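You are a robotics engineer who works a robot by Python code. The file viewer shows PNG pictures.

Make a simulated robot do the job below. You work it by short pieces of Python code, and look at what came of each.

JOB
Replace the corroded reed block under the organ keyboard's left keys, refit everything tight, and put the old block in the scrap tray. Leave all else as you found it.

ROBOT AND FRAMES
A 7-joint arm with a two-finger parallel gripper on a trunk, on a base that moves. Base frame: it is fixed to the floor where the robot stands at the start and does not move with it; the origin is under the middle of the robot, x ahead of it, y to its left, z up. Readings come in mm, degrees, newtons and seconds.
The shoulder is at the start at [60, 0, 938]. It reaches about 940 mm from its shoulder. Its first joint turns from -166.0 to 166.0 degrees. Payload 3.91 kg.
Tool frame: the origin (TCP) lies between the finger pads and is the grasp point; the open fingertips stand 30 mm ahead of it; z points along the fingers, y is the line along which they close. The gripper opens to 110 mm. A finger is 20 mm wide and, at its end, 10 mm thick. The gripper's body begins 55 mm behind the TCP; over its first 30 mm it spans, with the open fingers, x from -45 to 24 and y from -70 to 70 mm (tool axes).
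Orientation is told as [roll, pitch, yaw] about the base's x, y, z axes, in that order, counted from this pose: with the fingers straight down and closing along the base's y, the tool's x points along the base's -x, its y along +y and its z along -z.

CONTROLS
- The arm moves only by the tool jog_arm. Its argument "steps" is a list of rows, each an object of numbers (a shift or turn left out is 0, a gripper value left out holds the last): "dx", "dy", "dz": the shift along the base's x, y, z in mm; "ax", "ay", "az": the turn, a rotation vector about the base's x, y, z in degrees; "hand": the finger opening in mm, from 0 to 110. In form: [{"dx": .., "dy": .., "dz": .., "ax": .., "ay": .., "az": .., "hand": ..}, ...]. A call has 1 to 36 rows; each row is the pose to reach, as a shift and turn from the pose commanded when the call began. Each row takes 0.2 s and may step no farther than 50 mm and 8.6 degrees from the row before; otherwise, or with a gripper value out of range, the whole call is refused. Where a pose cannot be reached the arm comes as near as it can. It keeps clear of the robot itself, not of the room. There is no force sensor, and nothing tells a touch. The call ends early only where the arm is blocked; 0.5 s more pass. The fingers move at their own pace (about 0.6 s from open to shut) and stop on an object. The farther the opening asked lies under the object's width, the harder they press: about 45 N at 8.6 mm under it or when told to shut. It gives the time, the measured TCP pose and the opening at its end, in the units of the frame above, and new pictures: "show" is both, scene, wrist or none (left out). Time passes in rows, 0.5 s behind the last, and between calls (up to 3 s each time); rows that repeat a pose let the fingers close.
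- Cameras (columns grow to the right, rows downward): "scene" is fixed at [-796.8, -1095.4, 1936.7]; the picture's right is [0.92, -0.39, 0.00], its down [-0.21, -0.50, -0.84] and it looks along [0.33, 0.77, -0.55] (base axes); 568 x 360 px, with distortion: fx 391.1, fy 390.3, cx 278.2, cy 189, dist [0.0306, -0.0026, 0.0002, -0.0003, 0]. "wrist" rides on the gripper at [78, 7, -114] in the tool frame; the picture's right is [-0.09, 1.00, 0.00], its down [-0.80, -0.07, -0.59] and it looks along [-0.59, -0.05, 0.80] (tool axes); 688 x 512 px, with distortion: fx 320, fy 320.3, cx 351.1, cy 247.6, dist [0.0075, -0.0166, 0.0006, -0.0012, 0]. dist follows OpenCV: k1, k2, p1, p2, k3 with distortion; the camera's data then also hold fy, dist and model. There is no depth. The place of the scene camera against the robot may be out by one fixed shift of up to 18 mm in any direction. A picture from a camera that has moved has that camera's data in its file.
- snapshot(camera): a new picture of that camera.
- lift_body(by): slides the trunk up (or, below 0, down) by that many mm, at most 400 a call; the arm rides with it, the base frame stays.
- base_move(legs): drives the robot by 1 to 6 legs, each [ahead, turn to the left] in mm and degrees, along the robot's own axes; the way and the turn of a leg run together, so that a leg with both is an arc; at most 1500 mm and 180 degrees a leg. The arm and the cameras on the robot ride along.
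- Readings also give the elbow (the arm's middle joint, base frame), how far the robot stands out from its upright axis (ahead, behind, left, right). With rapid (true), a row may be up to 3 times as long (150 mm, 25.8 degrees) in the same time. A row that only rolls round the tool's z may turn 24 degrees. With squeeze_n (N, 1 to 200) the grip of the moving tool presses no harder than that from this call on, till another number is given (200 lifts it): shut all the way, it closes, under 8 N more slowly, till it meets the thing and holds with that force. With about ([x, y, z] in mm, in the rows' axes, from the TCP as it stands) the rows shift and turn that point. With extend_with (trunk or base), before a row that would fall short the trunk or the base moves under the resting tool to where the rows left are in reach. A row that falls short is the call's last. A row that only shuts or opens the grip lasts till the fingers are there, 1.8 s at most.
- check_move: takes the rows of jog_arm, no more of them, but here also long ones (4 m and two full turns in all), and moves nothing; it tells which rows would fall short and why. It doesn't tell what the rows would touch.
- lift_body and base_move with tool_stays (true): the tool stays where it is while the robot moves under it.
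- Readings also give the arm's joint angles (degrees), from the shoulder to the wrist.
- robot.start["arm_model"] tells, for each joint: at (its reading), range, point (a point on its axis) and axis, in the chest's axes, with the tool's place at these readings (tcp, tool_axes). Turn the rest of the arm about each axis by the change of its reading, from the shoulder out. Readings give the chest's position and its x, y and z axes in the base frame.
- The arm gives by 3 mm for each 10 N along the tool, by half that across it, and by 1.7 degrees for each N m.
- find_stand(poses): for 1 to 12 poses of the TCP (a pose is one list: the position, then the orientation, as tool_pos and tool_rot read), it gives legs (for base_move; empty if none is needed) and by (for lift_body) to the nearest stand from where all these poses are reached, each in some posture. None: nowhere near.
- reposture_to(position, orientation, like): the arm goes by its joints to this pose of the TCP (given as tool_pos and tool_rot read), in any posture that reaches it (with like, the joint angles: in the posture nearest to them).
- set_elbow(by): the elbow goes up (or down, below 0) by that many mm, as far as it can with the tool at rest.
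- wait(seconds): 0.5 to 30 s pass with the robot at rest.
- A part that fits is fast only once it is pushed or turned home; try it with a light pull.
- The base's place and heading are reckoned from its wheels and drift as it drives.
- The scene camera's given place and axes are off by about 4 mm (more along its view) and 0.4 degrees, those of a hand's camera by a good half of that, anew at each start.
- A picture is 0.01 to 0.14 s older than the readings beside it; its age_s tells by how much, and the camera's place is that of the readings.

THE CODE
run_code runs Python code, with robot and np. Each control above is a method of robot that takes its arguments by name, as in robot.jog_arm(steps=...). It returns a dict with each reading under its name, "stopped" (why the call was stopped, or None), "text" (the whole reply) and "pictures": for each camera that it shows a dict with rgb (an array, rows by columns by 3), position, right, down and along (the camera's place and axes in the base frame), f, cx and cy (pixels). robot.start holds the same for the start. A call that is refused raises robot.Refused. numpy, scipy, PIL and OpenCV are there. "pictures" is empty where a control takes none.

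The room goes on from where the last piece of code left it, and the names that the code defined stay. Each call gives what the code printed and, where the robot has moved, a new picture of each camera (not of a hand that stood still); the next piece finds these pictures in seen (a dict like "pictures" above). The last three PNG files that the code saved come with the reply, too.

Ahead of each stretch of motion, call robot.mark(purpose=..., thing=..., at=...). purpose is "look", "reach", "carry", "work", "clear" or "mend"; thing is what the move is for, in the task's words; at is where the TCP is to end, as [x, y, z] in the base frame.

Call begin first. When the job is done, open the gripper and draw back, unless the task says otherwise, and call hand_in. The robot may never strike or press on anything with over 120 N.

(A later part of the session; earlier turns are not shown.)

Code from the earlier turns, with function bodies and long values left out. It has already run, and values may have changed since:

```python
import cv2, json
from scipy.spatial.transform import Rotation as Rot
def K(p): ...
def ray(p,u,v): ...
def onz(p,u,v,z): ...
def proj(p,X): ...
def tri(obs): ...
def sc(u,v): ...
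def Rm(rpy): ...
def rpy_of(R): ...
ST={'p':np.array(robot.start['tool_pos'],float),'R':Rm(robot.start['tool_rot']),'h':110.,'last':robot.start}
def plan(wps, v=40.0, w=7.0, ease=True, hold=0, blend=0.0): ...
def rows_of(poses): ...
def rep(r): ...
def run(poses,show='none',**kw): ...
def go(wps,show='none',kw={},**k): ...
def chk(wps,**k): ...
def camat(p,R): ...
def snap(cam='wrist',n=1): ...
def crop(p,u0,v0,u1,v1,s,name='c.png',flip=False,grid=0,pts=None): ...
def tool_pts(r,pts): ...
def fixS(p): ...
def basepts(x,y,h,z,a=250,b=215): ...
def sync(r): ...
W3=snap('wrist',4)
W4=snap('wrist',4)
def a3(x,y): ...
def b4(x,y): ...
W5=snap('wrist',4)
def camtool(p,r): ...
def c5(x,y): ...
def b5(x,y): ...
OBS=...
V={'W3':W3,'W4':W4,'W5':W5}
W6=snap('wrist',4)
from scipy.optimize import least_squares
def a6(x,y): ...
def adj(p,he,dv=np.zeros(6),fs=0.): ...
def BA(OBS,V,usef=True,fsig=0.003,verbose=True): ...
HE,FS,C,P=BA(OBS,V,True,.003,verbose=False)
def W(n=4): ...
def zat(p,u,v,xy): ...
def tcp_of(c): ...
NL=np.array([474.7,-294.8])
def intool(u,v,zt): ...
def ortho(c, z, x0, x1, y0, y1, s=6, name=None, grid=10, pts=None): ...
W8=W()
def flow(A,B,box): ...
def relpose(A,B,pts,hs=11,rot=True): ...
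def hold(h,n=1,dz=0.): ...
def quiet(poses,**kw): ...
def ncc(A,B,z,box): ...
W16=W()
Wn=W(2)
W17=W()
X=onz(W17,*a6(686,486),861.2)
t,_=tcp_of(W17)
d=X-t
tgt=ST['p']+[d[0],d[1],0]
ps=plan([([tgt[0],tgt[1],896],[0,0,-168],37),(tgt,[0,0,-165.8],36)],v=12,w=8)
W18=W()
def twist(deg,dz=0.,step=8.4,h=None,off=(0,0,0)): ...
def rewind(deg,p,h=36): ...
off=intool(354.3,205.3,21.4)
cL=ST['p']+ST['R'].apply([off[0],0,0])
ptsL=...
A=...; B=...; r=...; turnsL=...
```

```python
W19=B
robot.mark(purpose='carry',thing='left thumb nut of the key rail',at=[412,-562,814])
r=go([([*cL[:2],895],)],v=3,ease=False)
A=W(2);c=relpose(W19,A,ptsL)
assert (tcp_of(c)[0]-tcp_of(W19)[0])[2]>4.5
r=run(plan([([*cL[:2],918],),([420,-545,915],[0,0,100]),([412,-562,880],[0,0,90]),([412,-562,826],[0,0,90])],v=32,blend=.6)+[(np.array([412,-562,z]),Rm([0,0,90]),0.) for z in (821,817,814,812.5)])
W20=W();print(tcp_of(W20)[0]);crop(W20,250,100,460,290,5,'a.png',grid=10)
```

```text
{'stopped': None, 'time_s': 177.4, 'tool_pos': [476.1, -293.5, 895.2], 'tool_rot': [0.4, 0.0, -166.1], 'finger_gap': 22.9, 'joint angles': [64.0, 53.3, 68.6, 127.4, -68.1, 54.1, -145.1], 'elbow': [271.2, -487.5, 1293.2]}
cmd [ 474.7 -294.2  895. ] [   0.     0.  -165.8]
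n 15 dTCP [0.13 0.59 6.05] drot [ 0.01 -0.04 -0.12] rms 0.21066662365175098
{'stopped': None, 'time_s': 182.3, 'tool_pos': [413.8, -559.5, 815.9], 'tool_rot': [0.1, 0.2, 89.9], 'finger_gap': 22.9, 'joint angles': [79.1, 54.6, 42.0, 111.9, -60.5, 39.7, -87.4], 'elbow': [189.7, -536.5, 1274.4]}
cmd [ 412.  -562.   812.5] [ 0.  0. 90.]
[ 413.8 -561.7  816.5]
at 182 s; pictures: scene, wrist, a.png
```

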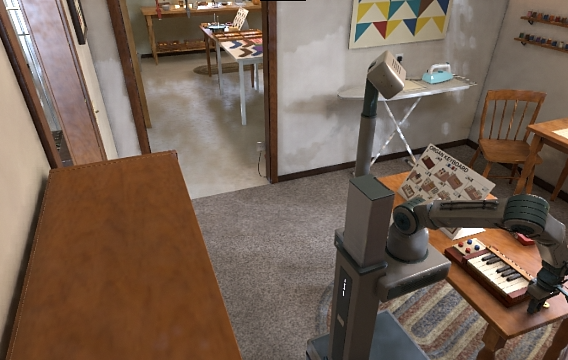

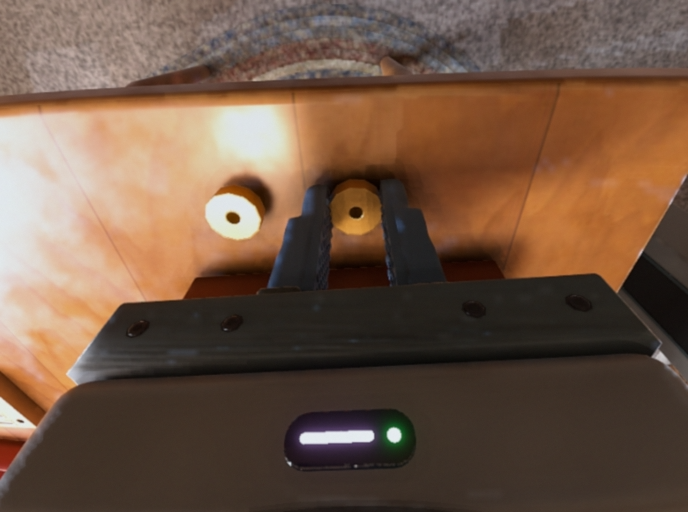

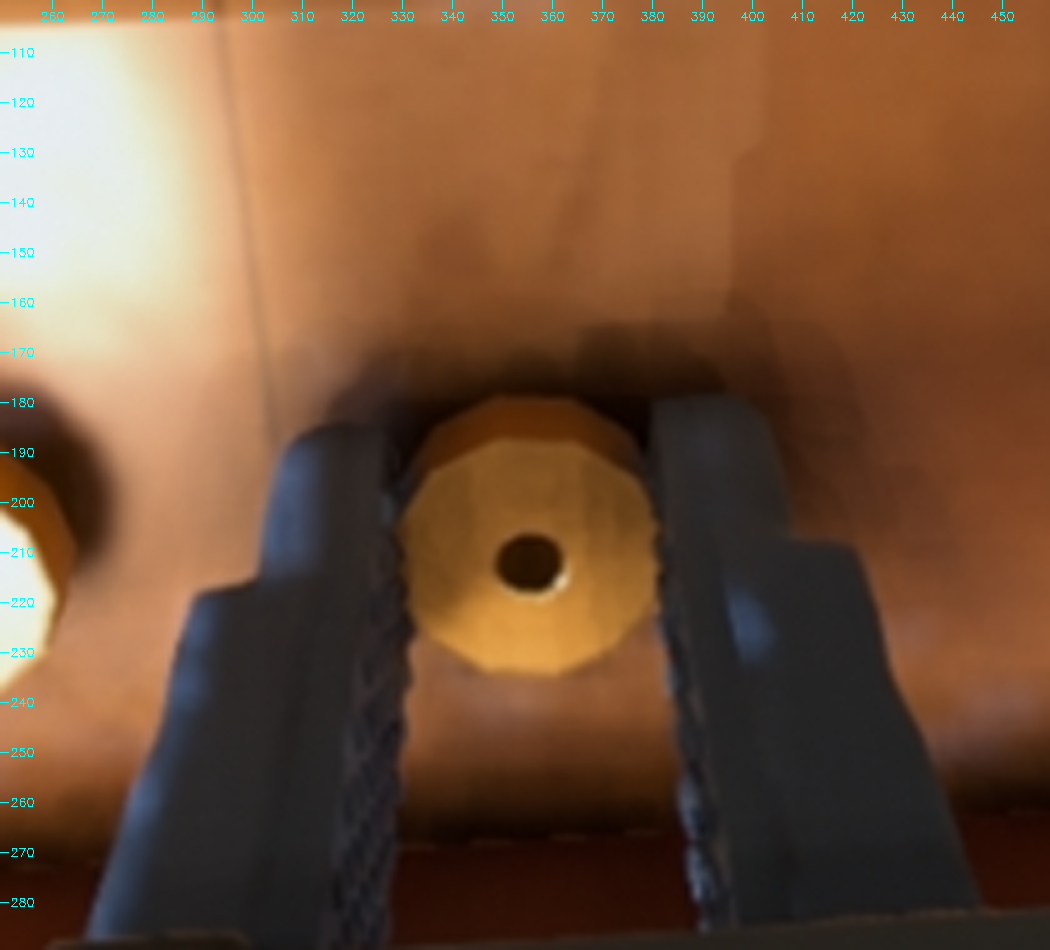

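```python
crop(W17,365,40,565,260,6,'a.png',grid=10)
crop(W18,380,110,580,290,6,'b.png',grid=10)
ortho(W17,843.5,380,520,-450,-280,7,'c.png',10);
```

```text
at 182 s; pictures: a.png, b.png, c.png
```

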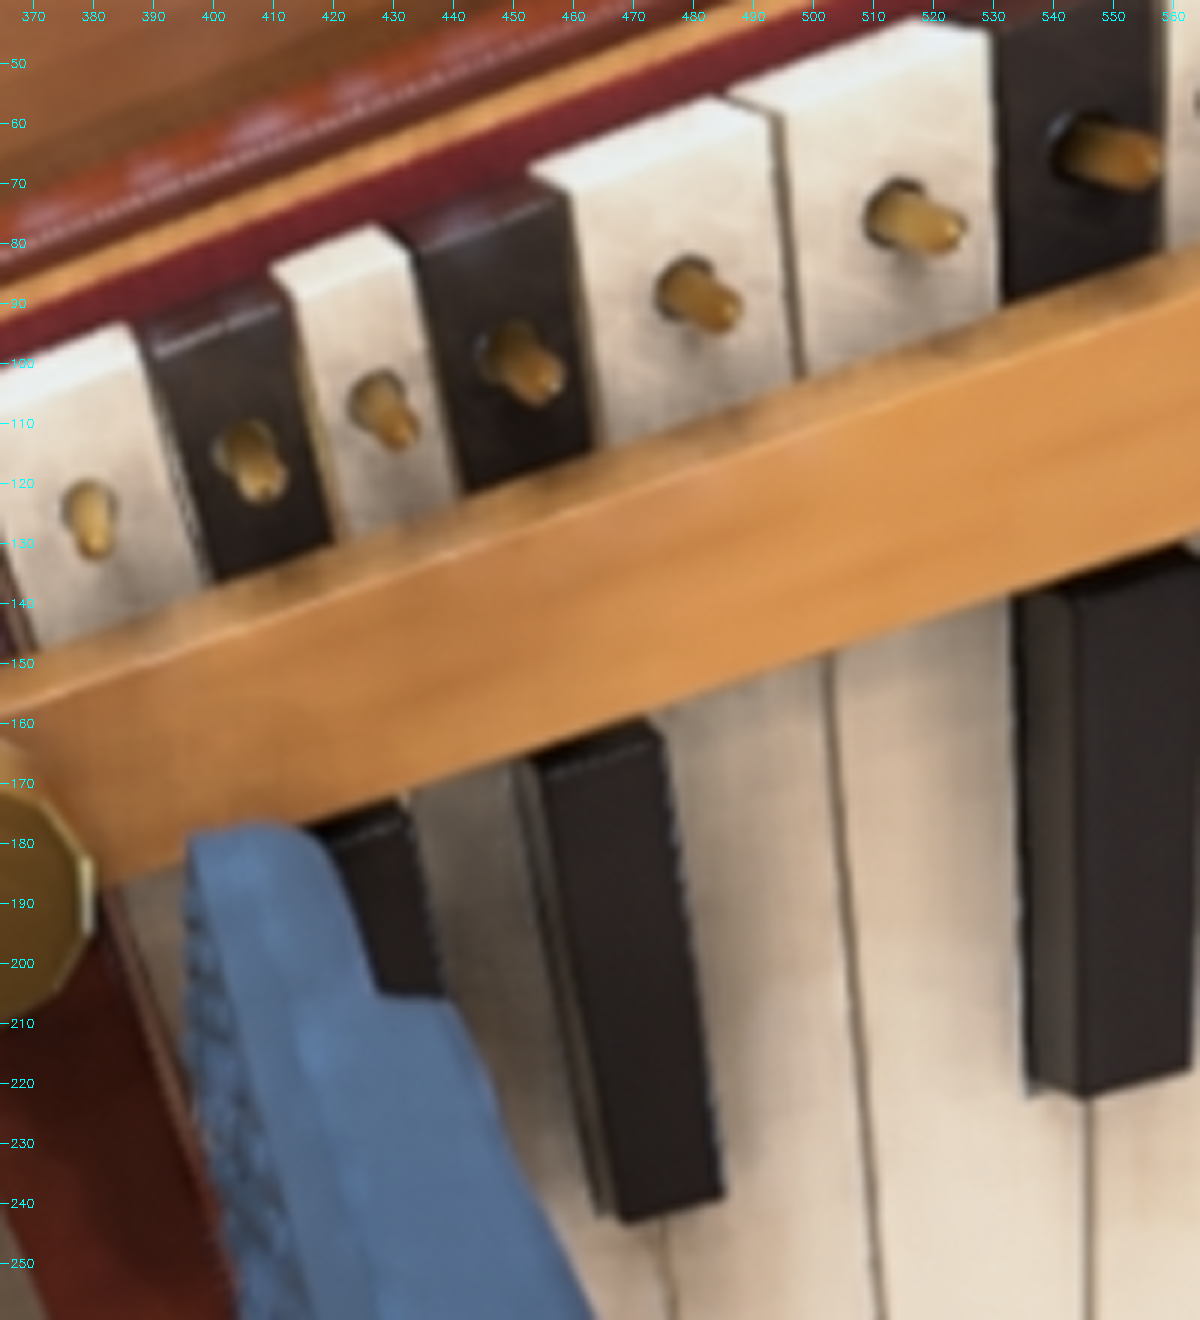

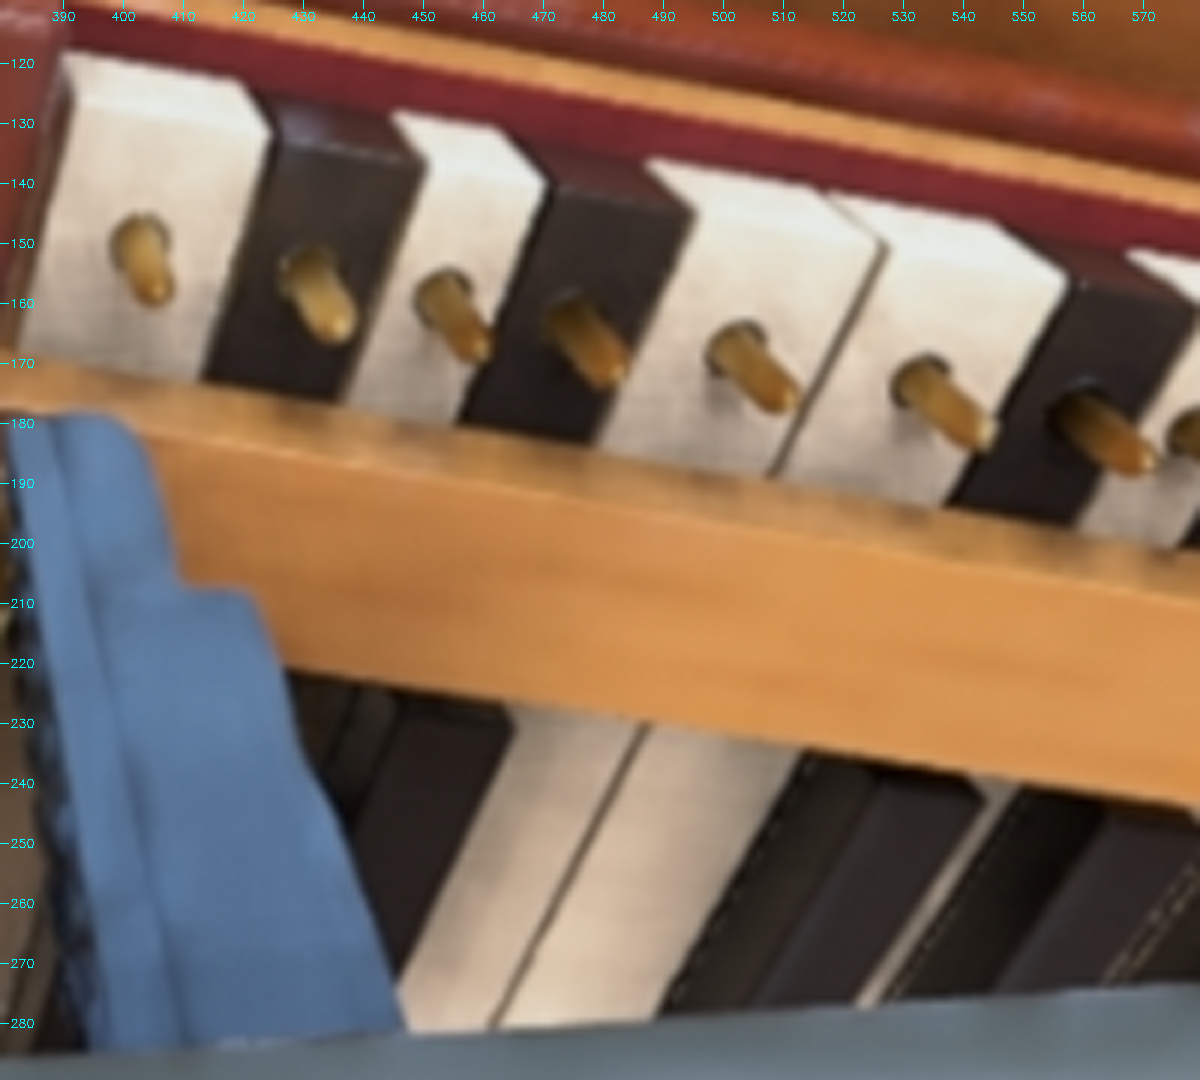

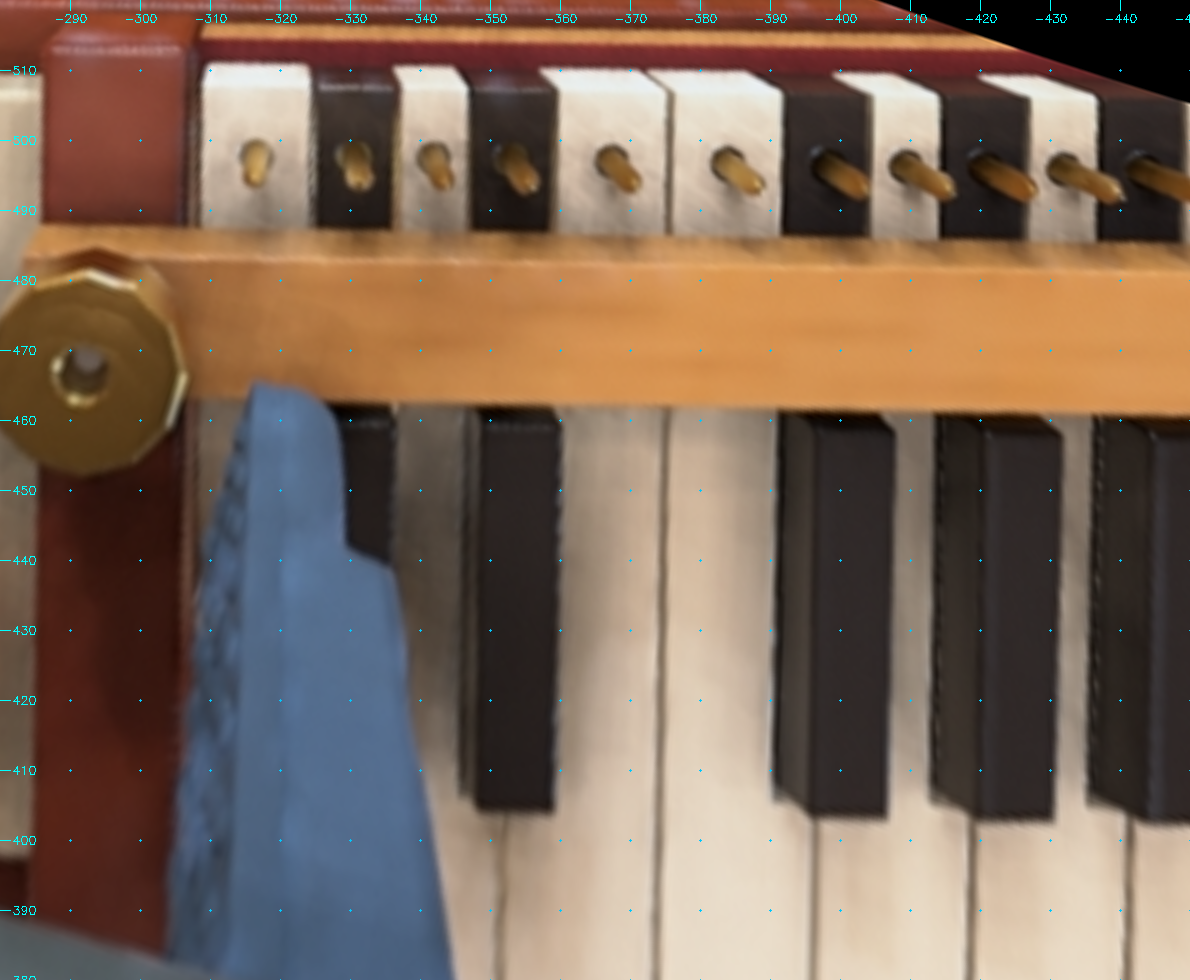

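```python
def raw(c):
    # undo the mount correction, for the joint fit
    q=dict(c);A2=np.stack([c['right'],c['down'],c['along']]);A=Rot.from_rotvec(np.radians(HE[3:6])).as_matrix()@A2
    q['right'],q['down'],q['along']=A;q['position']=c['position']-A.T@HE[:3];q['f']=c['f']/(1+FS);q['fy']=c['fy']/(1+FS);return q
for k,c in(('W17',W17),('W18',W18),('W8',W8)): V[k]=raw(c)
def px(u0,v0,s): return lambda x,y:(u0+(x+.5)/s-.5,v0+(y+.5)/s-.5)
a17=px(365,40,6);b18=px(380,110,6);v17=V['W17'];v18=V['W18']
OBS['nutL']+=[(v17,*a6(686,486)),(v18,354.3,205.3)]
OBS['holeC']=[(v17,*a17(91,508)),(v18,*b18(141,243)),(W6,*c5(62,339)),(W5,*c5(312,224))]
OBS['holeD']=[(v17,*a17(378,398)),(v18,*b18(445,297)),(W6,*c5(213,327)),(W5,*c5(440,220))]
OBS['holeE']=[(v17,*a17(686,285)),(v18,*b18(737,349)),(W6,*c5(377,321)),(W5,*c5(574,214))]
OBS['holeF']=[(v17,*a17(894,208)),(v18,*b18(921,381)),(W6,*c5(482,314)),(W5,*c5(662,210))]
OBS['tipC']=[(v17,*a17(96,546)),(v18,*b18(156,292)),(W6,*c5(17,358)),(W5,*c5(282,237))]
OBS['tipE']=[(v17,*a17(726,319)),(v18,*b18(783,400)),(W6,*c5(341,337)),(W5,*c5(551,222))]
OBS['tipF']=[(v17,*a17(950,238)),(v18,*b18(981,436)),(W6,*c5(452,330)),(W5,*c5(644,220))]
OBS['tipC#']=[(v17,*a17(266,485)),(v18,*b18(339,326)),(W6,*c5(105,352))]
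OBS['tipD#']=[(v17,*a17(546,388)),(v18,*b18(610,373)),(W6,*c5(250,343))]
OBS['EFrear']=[(v17,*a17(776,114)),(v18,*b18(884,245)),(W6,*c5(405,243))]
OBS['ErearLtop']=[(v17,*a17(569,191)),(v18,*b18(697,213)),(W6,*c5(300,252))]
OBS['ErearLbot']=[(v17,*a17(531,164)),(v18,*b18(646,159))]
OBS['bkD#frontR']=[(v17,*a17(725,1196)),(W4,*b4(785,290)),(W6,*c5(528,789))]
OBS['bkD#rearR']=[(v17,*a17(663,738)),(W4,*b4(786,503)),(v18,*b18(513,724)),(W3,*a3(666,256))]
OBS['cheekLrearL']+=[(v17,316.5,111.5),(v18,345.5,107.5)]
OBS['panelrearL']=[(W3,*a3(1179,352)),(W4,*b4(1280,555)),(v17,208,170),(v18,181,93)]
_,_,C,P=BA(OBS,V)
for k in P: print(k,P[k])
```

```text
cost 193.8544275464502 he [-1.71  1.26  5.01  0.21 -0.12 -0.  ] fs 0.0042 g0 1.9482428910549157
[[ 0.08 -0.08  0.04 -0.04 -0.02  0.08]
 [-0.16  0.11  0.07  0.06  0.09 -0.07]
 [-0.48 -0.11  0.15 -0.06 -0.02 -0.11]
 [ 0.98  0.3   0.14 -0.   -0.07  0.11]
 [ 0.04  0.25  0.25  0.18  0.01  0.15]
 [-0.32 -0.47 -0.73 -0.06  0.01 -0.22]
 [ 0.   -0.   -0.   -0.   -0.    0.  ]]
[ 0.31 -0.55  0.33  1.01 -0.28 -1.06 -0.7   0.72 -0.51 -1.4   0.03  0.87
 -0.19 -0.48  1.28  1.11]
nutR [ 470.5 -508.6  861. ]
nutL [ 474.9 -294.1  860.9]
blue1 [ 447.8 -260.   833.4]
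blue2 [ 449.3 -219.4  832.4]
red1 [ 401.2 -257.2  831.4]
red2 [ 401.4 -216.8  832.3]
cheekLrearL [ 511.2 -285.   834.4]
cheekRrearR [ 506.7 -520.1  834.3]
cheekRfrontR [ 342.  -516.8  833.5]
keyC2frontR [ 344.  -493.4  832.8]
keyBCfront [ 344.4 -470.   832.9]
keyABfront [ 345.  -446.4  832.7]
keyGAfront [ 345.  -422.4  832.2]
bkA#frontR [ 402.1 -453.1  842.6]
bkC#frontL [ 405.  -324.3  843.7]
bkC#rearL [ 459.7 -325.3  843.9]
panelfrontL [ 378.3 -201.2  818.9]
pinC2 [ 492.  -485.2  844.4]
holeC [ 495.  -316.   834.6]
holeD [ 494.7 -342.6  834.9]
holeE [ 494.  -369.4  834.5]
holeF [ 493.8 -386.7  834.4]
tipC [ 494.6 -315.9  843.7]
tipE [ 493.8 -369.6  844. ]
tipF [ 493.5 -387.3  844.1]
tipC# [ 494.3 -331.1  844. ]
tipD# [ 493.7 -354.8  843.7]
EFrear [ 504.5 -378.5  833.1]
ErearLtop [ 504.6 -361.6  833.2]
ErearLbot [ 505.  -361.9  819.6]
bkD#frontR [ 404.  -358.6  843.1]
bkD#rearR [ 459.2 -359.5  843.5]
panelrearL [ 502.1 -203.   819.4]
at 182 s; pictures: none, as the robot has not moved
```

```python
robot.mark(purpose='clear',thing='left thumb nut of the key rail',at=[412,-562,880])
quiet([(ST['p']+[0,0,1.5],ST['R'],0.),(ST['p']+[0,0,1.5],ST['R'],38.),(ST['p']+[0,0,1.5],ST['R'],38.)])
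NLpark=dict(cmd=ST['p'].copy(),pic=W(2))
KY=-1.15
robot.mark(purpose='reach',thing='key rail',at=[473,-379,900])
r=go([([412,-562,900],),([465,-480,915],[0,0,90+KY],32),([473,-385,903],[0,0,90+KY],30)],v=30,blend=.8)
W21=W();print(tcp_of(W21)[0]);crop(W21,220,0,490,290,4.5,'a.png',grid=10)
```

```text
{'stopped': None, 'time_s': 185.9, 'tool_pos': [474.2, -382.7, 904.6], 'tool_rot': [0.0, 0.0, 88.6], 'finger_gap': 31.0, 'joint angles': [64.6, 40.6, 51.5, 122.8, -50.2, 41.7, -67.3], 'elbow': [242.0, -447.4, 1349.6]}
cmd [ 473. -385.  903.] [ 0.   0.  88.8]
[ 474.  -384.5  903.6]
at 186 s; pictures: scene, wrist, a.png
```

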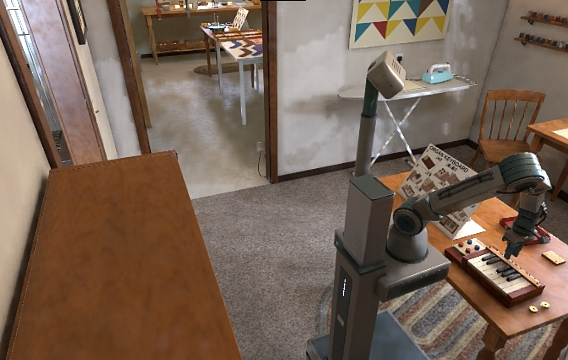

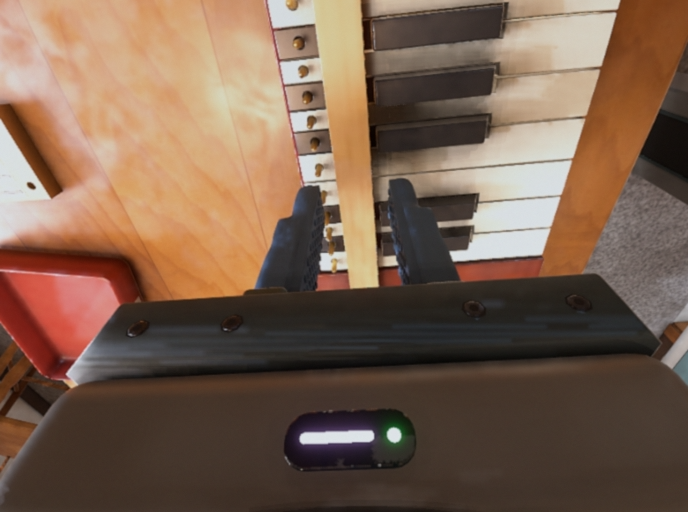

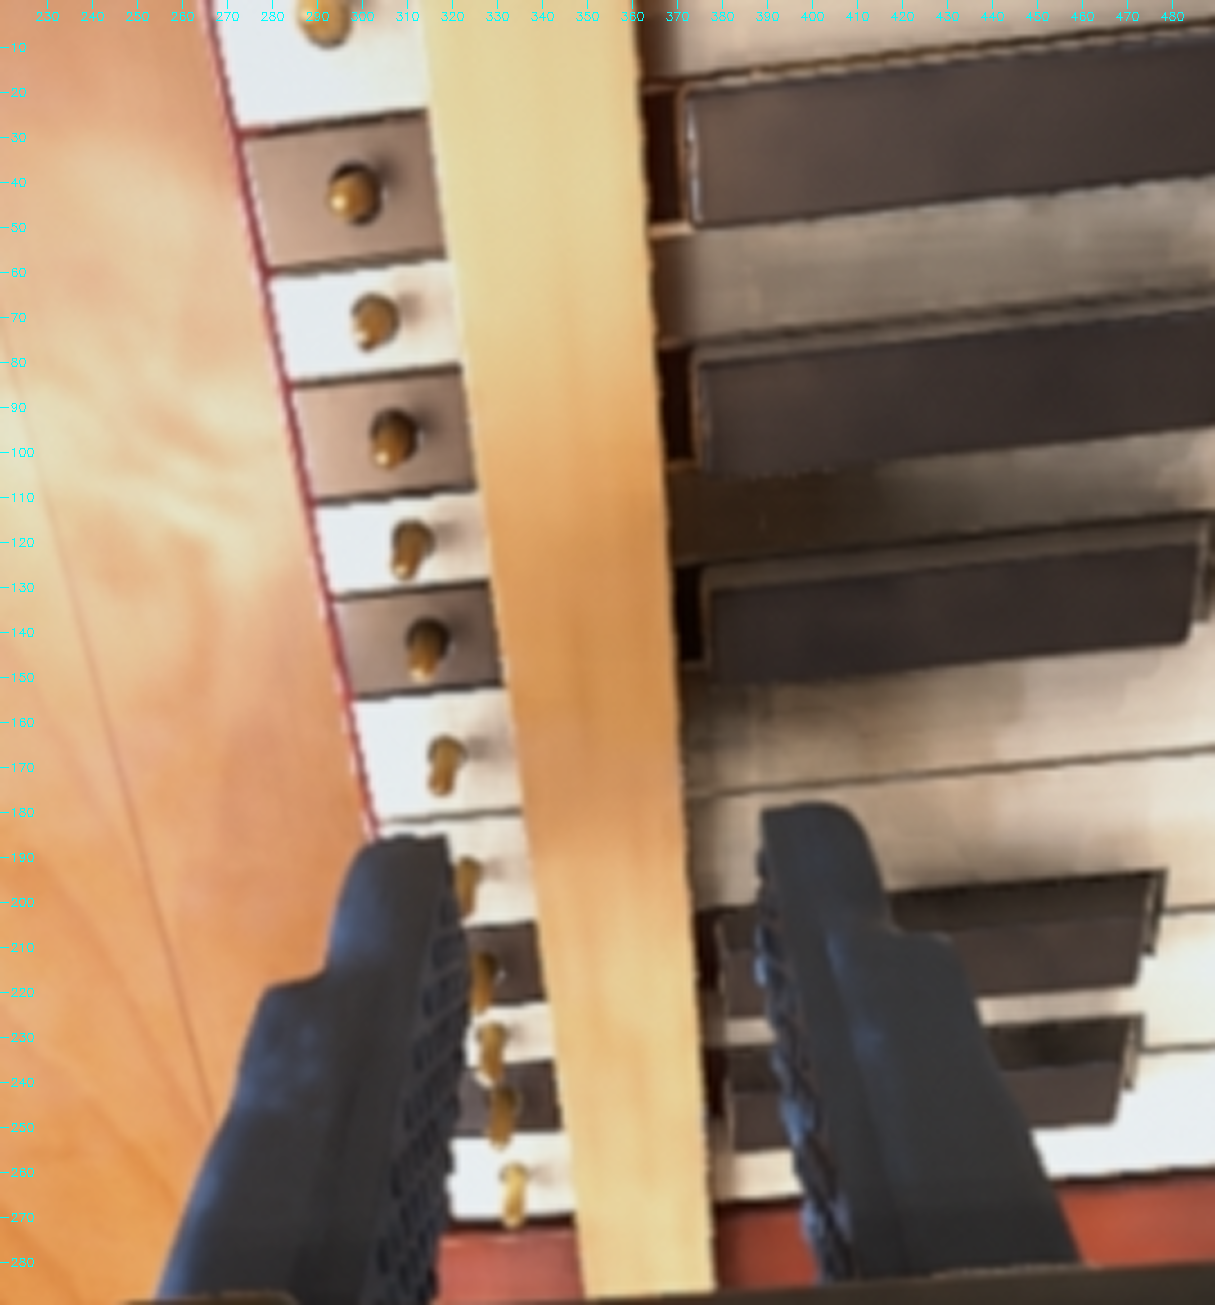

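```python
V['W21']=v21=raw(W21);a21=px(220,0,4.5)
OBS['holeC'].append((v21,*a21(514,1176)));OBS['tipC'].append((v21,*a21(513,1217)))
OBS['holeF'].append((v21,*a21(447,754)));OBS['tipF'].append((v21,*a21(442,785)))
OBS['tipC#'].append((v21,*a21(499,1138)));OBS['holeD'].append((v21,*a21(492,1038)))
OBS['EFrear'].append((v21,*a21(376,822)));OBS['bkC#frontL'].append((v21,*a21(1116,1120)));OBS['bkD#frontR'].append((v21,*a21(1151,899)))
OBS['bkA#frontR'].append((v21,504.5,3.0))
_,_,C,P=BA(OBS,V,verbose=False)
KO=np.array([474.9,-294.1,0]);KR=Rot.from_euler('z',KY,degrees=True)
def k2w(p): return KO+KR.apply(np.array(p,float))
def w2k(p): return KR.inv().apply(np.array(p,float)-KO)
for k in P: print(k,w2k(P[k]))
print(tcp_of(C['W21'])[0])
for z in (845,846,847,848,849):
    print(z,'rear',[round(w2k(onz(c,*uv,z))[0],1) for c,uv in((C['W21'],a21(470,450)),(C['W21'],a21(540,950)),(C['W17'],a17(600,533)),(C['W18'],b18(600,505)),(C['W6'],a6(300,212)))],
      'front',[round(w2k(onz(c,*uv,z))[0],1) for c,uv in((C['W21'],a21(668,520)),(C['W21'],a21(704,1080)),(C['W17'],a17(830,653)),(C['W18'],b18(650,721)),(C['W6'],a6(400,469)))])
```

```text
nutR [  -0.1 -214.7  860.8]
nutL [  0.1  -0.2 860.9]
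blue1 [-27.7  33.3 833.3]
blue2 [-27.   73.9 832.3]
red1 [-74.4  35.3 831.3]
red2 [-74.9  75.7 832.2]
cheekLrearL [ 36.3   9.6 834.4]
cheekRrearR [  36.4 -225.5  834.1]
cheekRfrontR [-128.5 -225.5  833.4]
keyC2frontR [-127.  -202.1  832.7]
keyBCfront [-127.  -178.6  832.8]
keyABfront [-126.9 -155.1  832.6]
keyGAfront [-127.3 -131.1  832.1]
bkA#frontR [ -69.7 -160.7  842.7]
bkC#frontL [-69.2 -31.7 843.7]
bkC#rearL [-14.5 -31.6 843.9]
panelfrontL [-98.3  90.8 818.8]
pinC2 [  21.  -190.8  844. ]
holeC [ 20.7 -21.7 834.6]
holeD [ 20.9 -48.3 834.9]
holeE [ 20.8 -75.1 834.5]
holeF [ 20.8 -92.3 834.5]
tipC [ 20.3 -21.6 843.8]
tipE [ 20.6 -75.3 844.1]
tipF [ 20.6 -92.8 844.3]
tipC# [ 20.3 -36.9 844.1]
tipD# [ 20.1 -60.4 843.8]
EFrear [ 31.5 -83.8 833.5]
ErearLtop [ 31.2 -67.  833.4]
ErearLbot [ 31.6 -67.3 819.8]
bkD#frontR [-69.7 -66.3 842.7]
bkD#rearR [-14.3 -65.9 843.4]
panelrearL [ 25.4  91.4 819.2]
[ 473.5 -383.7  903.1]
845 rear [np.float64(11.5), np.float64(11.1), np.float64(6.8), np.float64(9.2), np.float64(9.3)] front [np.float64(-9.3), np.float64(-9.7), np.float64(-10.8), np.float64(-10.7), np.float64(-10.4)]
846 rear [np.float64(11.4), np.float64(11.0), np.float64(7.2), np.float64(9.6), np.float64(9.7)] front [np.float64(-9.2), np.float64(-9.6), np.float64(-10.3), np.float64(-10.1), np.float64(-10.0)]
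847 rear [np.float64(11.3), np.float64(10.9), np.float64(7.5), np.float64(10.0), np.float64(10.1)] front [np.float64(-9.2), np.float64(-9.6), np.float64(-9.8), np.float64(-9.6), np.float64(-9.5)]
848 rear [np.float64(11.2), np.float64(10.8), np.float64(7.9), np.float64(10.5), np.float64(10.4)] front [np.float64(-9.2), np.float64(-9.6), np.float64(-9.3), np.float64(-9.0), np.float64(-9.0)]
849 rear [np.float64(11.1), np.float64(10.7), np.float64(8.3), np.float64(10.9), np.float64(10.8)] front [np.float64(-9.2), np.float64(-9.5), np.float64(-8.8), np.float64(-8.5), np.float64(-8.5)]
at 186 s; pictures: none, as the robot has not moved
```

```python
def pnp(c,obs,sp=1.0,sr=.15,verbose=True):
    X=np.array([o[0] for o in obs],float);uv=np.array([o[1] for o in obs],float);t0,_=tcp_of(c)
    def cam(x):
        q=dict(c);R=Rot.from_rotvec(np.radians(x[3:6])).as_matrix()
        q['position']=t0+x[:3]+R@(c['position']-t0)
        for k in('right','down','along'): q[k]=R@c[k]
        return q
    s=least_squares(lambda x:np.r_[(proj(cam(x),X)-uv).ravel()/.4,x[:3]/sp,x[3:]/sr],np.zeros(6),loss='soft_l1')
    q=cam(s.x)
    if verbose:
        with np.printoptions(precision=2): print('pnp d',s.x,'rms',np.sqrt(np.mean((s.fun[:-6]*.4)**2)).round(2),'TCP k',w2k(tcp_of(q)[0]),rpy_of(tcp_of(q)[1]))
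    return q
def readj(c): return adj(raw(c),HE,fs=FS)
tg=k2w([0.8,-107.3,874.0])-[.5,1.0,0];print(tg)
robot.mark(purpose='reach',thing='key rail',at=list(tg))
r=go([(tg+[0,0,12],None,26),(tg,None,26)],v=8)
W22=W();print(w2k(tcp_of(W22)[0]))
r=run(hold(0))
W23=W();print(w2k(tcp_of(W23)[0]))
crop(W22,280,120,440,290,6,'a.png',grid=10);crop(W23,280,120,440,290,6,'b.png',grid=10)
```

```text
[ 473.  -402.4  874. ]
{'stopped': None, 'time_s': 187.6, 'tool_pos': [475.1, -401.6, 876.3], 'tool_rot': [-0.2, 0.0, 88.7], 'finger_gap': 26.1, 'joint angles': [63.5, 43.9, 47.4, 121.6, -53.8, 39.4, -67.2], 'elbow': [254.6, -463.0, 1333.4]}
cmd [ 473.  -402.4  874. ] [ 0.   0.  88.8]
[   1.4 -108.3  875.6]
{'stopped': None, 'time_s': 188.2, 'tool_pos': [475.2, -401.6, 876.3], 'tool_rot': [-0.1, -0.1, 88.7], 'finger_gap': 18.9, 'joint angles': [63.6, 43.9, 47.5, 121.5, -53.7, 39.5, -67.4], 'elbow': [252.3, -463.0, 1333.6]}
cmd [ 473.  -402.4  874. ] [ 0.   0.  88.8]
[   1.4 -108.4  875.6]
at 188 s; pictures: scene, wrist, a.png, b.png
```

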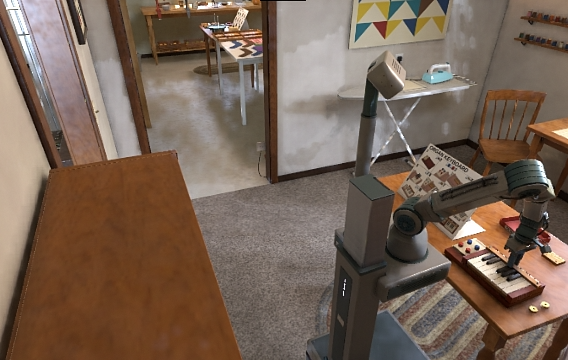

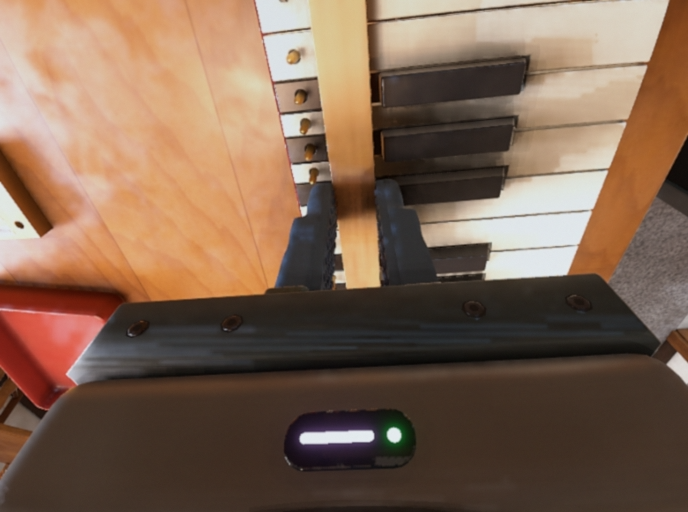

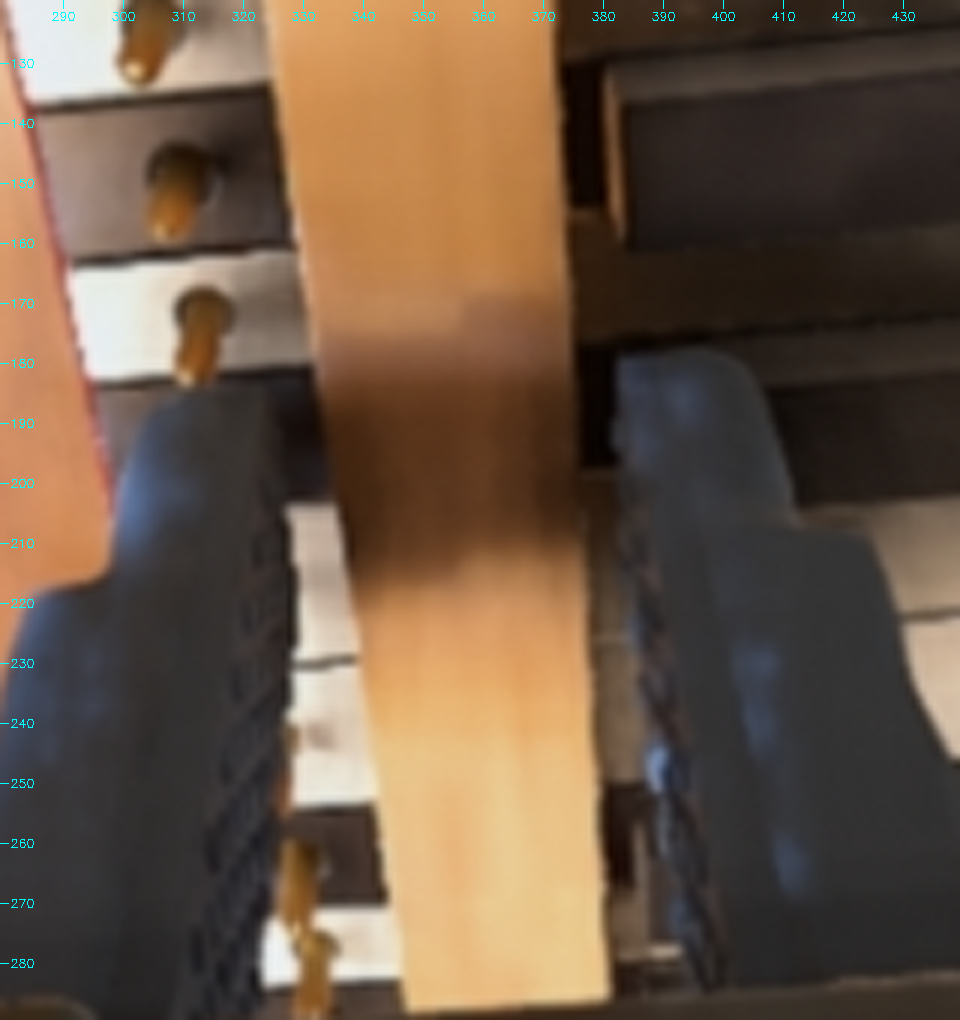

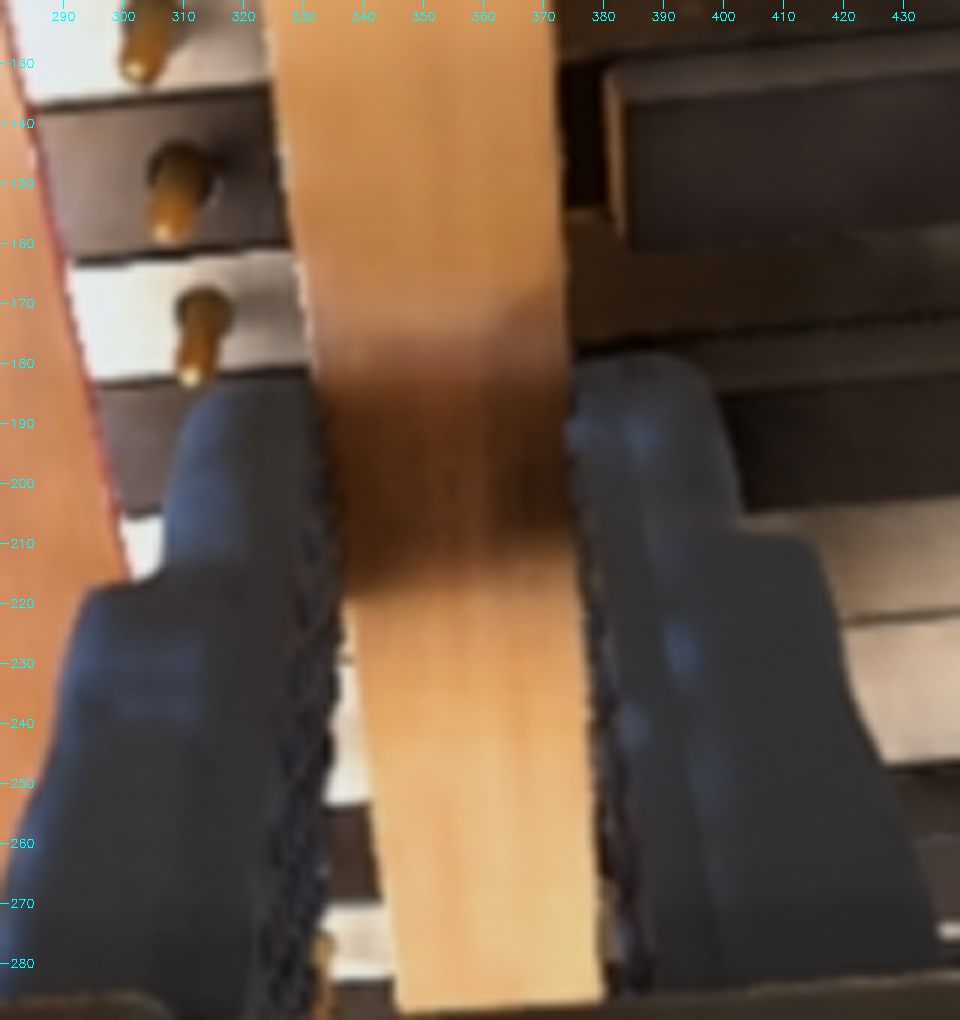

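```python
REF={'rail':dict(pic=W23,cmd=ST['p'].copy())}
ptsRail=[(293,57,836),(300,96,836),(305,126,836),(527,62,838),(517,122,838),(507,170,838),(645,62,833),(625,122,833),(607,170,833),(592,210,833),(580,244,833),(275,83,833),(265,33,833),(488,247,838)]
robot.mark(purpose='carry',thing='key rail',at=[550,-402,822])
r=go([(ST['p']+[0,0,8.5],)],v=2.5,ease=False)
W24=W();relpose(W23,W24,ptsRail);crop(W24,280,120,440,290,6,'b.png',grid=10)
def raile(c):
    g=c['rgb'].astype(float)[...,0];out=[]
    for v in (40,100,150,275):
        p=cv2.GaussianBlur(g[v-2:v+3].mean(0)[None],(0,0),1)[0];d=np.diff(p);seg=slice(360,390);i=np.argmin(d[seg])+360
        out.append(round(i+.5+.5*(d[i-1]-d[i+1])/(d[i-1]-2*d[i]+d[i+1]),1))
    return out
print(raile(W23),raile(W24))
```

```text
{'stopped': None, 'time_s': 189.5, 'tool_pos': [474.5, -401.0, 883.0], 'tool_rot': [0.1, -0.1, 88.9], 'finger_gap': 18.9, 'joint angles': [64.1, 43.3, 48.3, 121.3, -52.6, 40.4, -68.3], 'elbow': [250.6, -461.1, 1333.8]}
cmd [ 473.  -402.4  882.5] [ 0.   0.  88.8]
n 14 dTCP [0.5  0.36 6.35] drot [-0.14  0.29  0.14] rms 0.11066562167582379
[np.float64(367.4), np.float64(370.3), np.float64(373.0), np.float64(378.8)] [np.float64(367.2), np.float64(369.9), np.float64(372.7), np.float64(379.1)]
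at 189 s; pictures: scene, wrist, b.png
```

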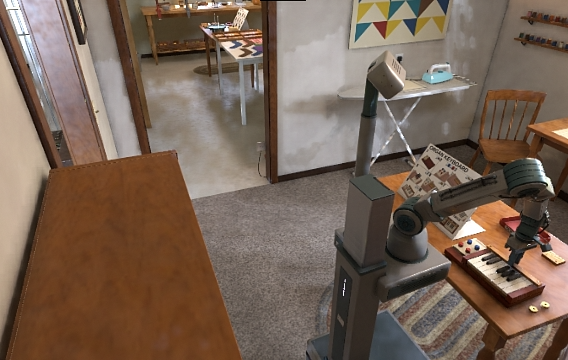

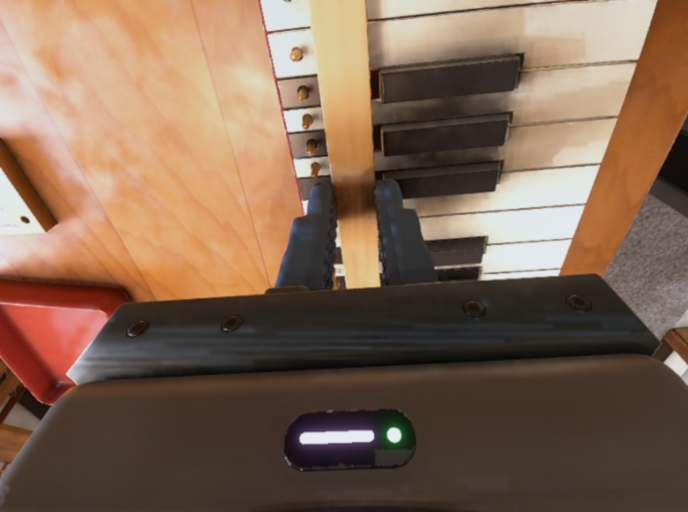

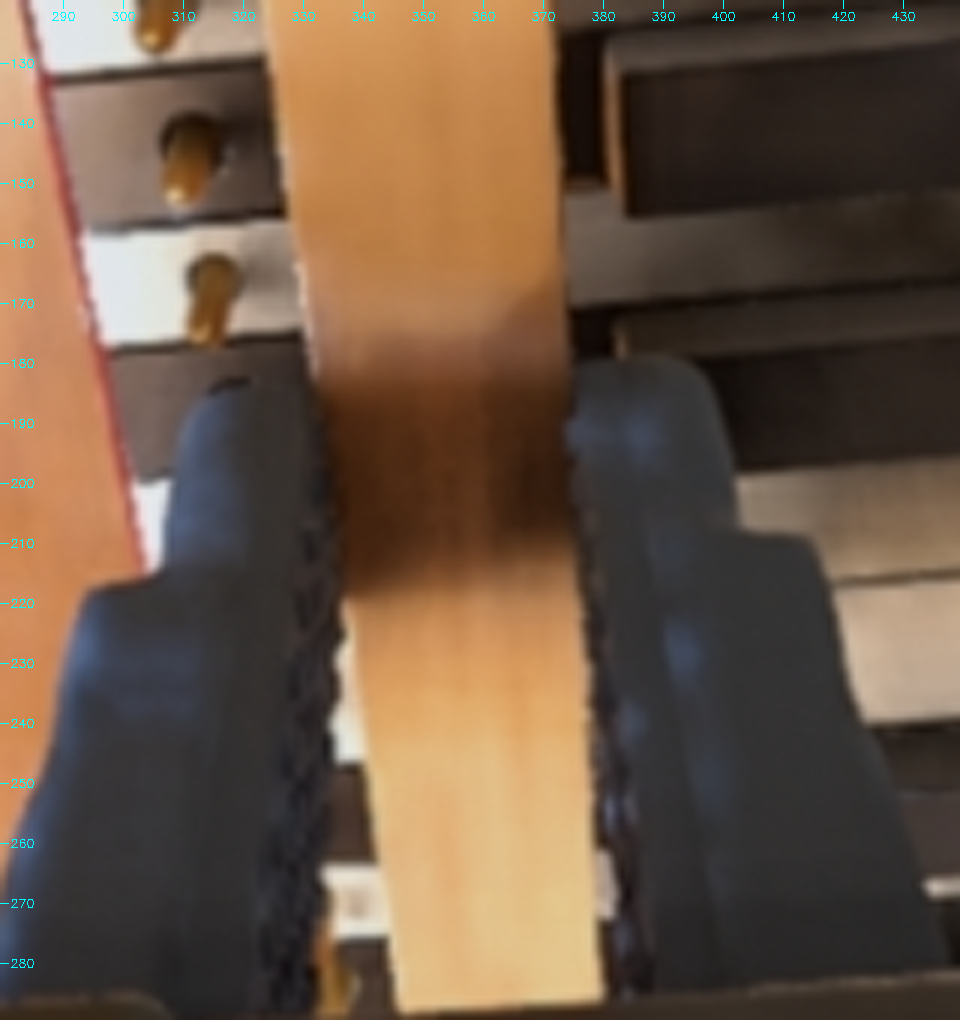

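```python
p0=ST['p'].copy()
r=go([([p0[0],p0[1],908],)],v=6)
W25=W();REF['rail']['up']=W25;REF['rail']['upcmd']=ST['p'].copy();print(raile(W25),w2k(tcp_of(W25)[0]))
assert r['finger_gap']>17
r=run(plan([([p0[0]+5,p0[1],914],),([548,-403,910],),([552,-403,880],),([552,-403,830],)],v=22,blend=.6)+[(np.array([552,-403,z]),ST['R'],0.) for z in (825,821,818.5)])
W26=W();print(raile(W26),tcp_of(W26)[0])
```

```text
{'stopped': None, 'time_s': 191.2, 'tool_pos': [473.1, -401.0, 909.5], 'tool_rot': [0.0, -0.1, 88.8], 'finger_gap': 18.9, 'joint angles': [66.6, 40.6, 51.7, 121.1, -48.7, 43.0, -71.2], 'elbow': [237.5, -454.4, 1348.8]}
cmd [ 473.  -402.4  908. ] [ 0.   0.  88.8]
[np.float64(366.5), np.float64(369.4), np.float64(371.8), np.float64(382.7)] [   2.3 -108.2  909.1]
{'stopped': None, 'time_s': 193.9, 'tool_pos': [552.9, -403.3, 819.9], 'tool_rot': [0.0, -0.2, 88.8], 'finger_gap': 18.9, 'joint angles': [53.0, 56.3, 42.4, 106.2, -56.6, 42.4, -66.0], 'elbow': [318.7, -472.3, 1264.7]}
cmd [ 552.  -403.   818.5] [ 0.   0.  88.8]
[np.float64(367.6), np.float64(370.3), np.float64(373.0), np.float64(379.1)] [ 553.1 -403.9  820.3]
at 194 s; pictures: scene, wrist
```

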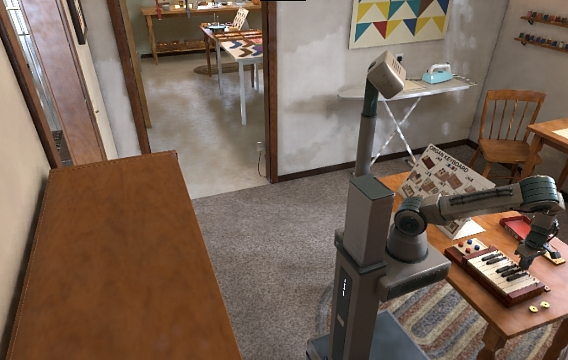

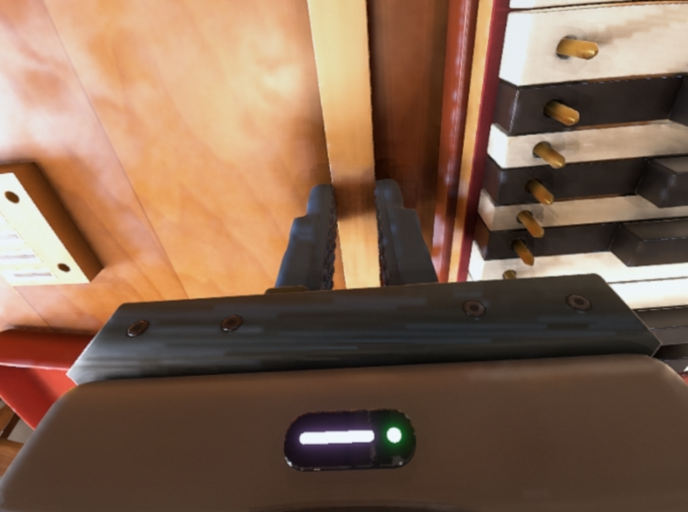

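```python
r=go([(ST['p']-[0,0,1.5],)],v=2,ease=False);W27=W(2)
relpose(W26,W27,[(577,48,838),(562,113,838),(550,155,838),(540,192,838),(530,224,838),(12,197,790),(63,268,790),(38,165,785),(100,270,785),(660,170,843),(625,228,843),(500,82,833)])
robot.mark(purpose='clear',thing='key rail',at=[552,-403,890])
quiet(hold(32,2));RailPark=dict(cmd=ST['p'].copy(),pic=W(3),held=W27)
print(raile(RailPark['pic']))
robot.mark(purpose='reach',thing='first black key (C sharp)',at=[*k2w([-30,-37,900])])
r=go([([552,-403,885],),([520,-370,915],[0,0,50],24),(k2w([-32,-37.2,905]),[0,0,KY],20)],v=30,w=8.2,blend=.8)
W28=W();print(w2k(tcp_of(W28)[0]));crop(W28,220,0,490,290,4.5,'a.png',grid=10)
```

```text
{'stopped': None, 'time_s': 194.2, 'tool_pos': [552.8, -403.2, 819.8], 'tool_rot': [-0.1, -0.2, 88.6], 'finger_gap': 18.9, 'joint angles': [53.0, 56.3, 42.4, 106.2, -56.7, 42.3, -66.0], 'elbow': [318.7, -472.3, 1264.7]}
cmd [ 552. -403.  817.] [ 0.   0.  88.8]
n 12 dTCP [-0.1   0.1  -0.16] drot [-0.01 -0.06  0.02] rms 0.23187382293641243
[np.float64(366.8), np.float64(369.5), np.float64(372.0), np.float64(378.4)]
{'stopped': None, 'time_s': 198.4, 'tool_pos': [444.6, -329.1, 905.9], 'tool_rot': [0.0, -0.1, -1.4], 'finger_gap': 20.7, 'joint angles': [43.6, 27.3, 30.5, 131.2, -29.5, 28.5, 12.0], 'elbow': [261.6, -347.3, 1399.0]}
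cmd [ 442.2 -330.7  905. ] [ 0.   0.  -1.2]
[-29.1 -37.1 905.6]
at 198 s; pictures: scene, wrist, a.png
```

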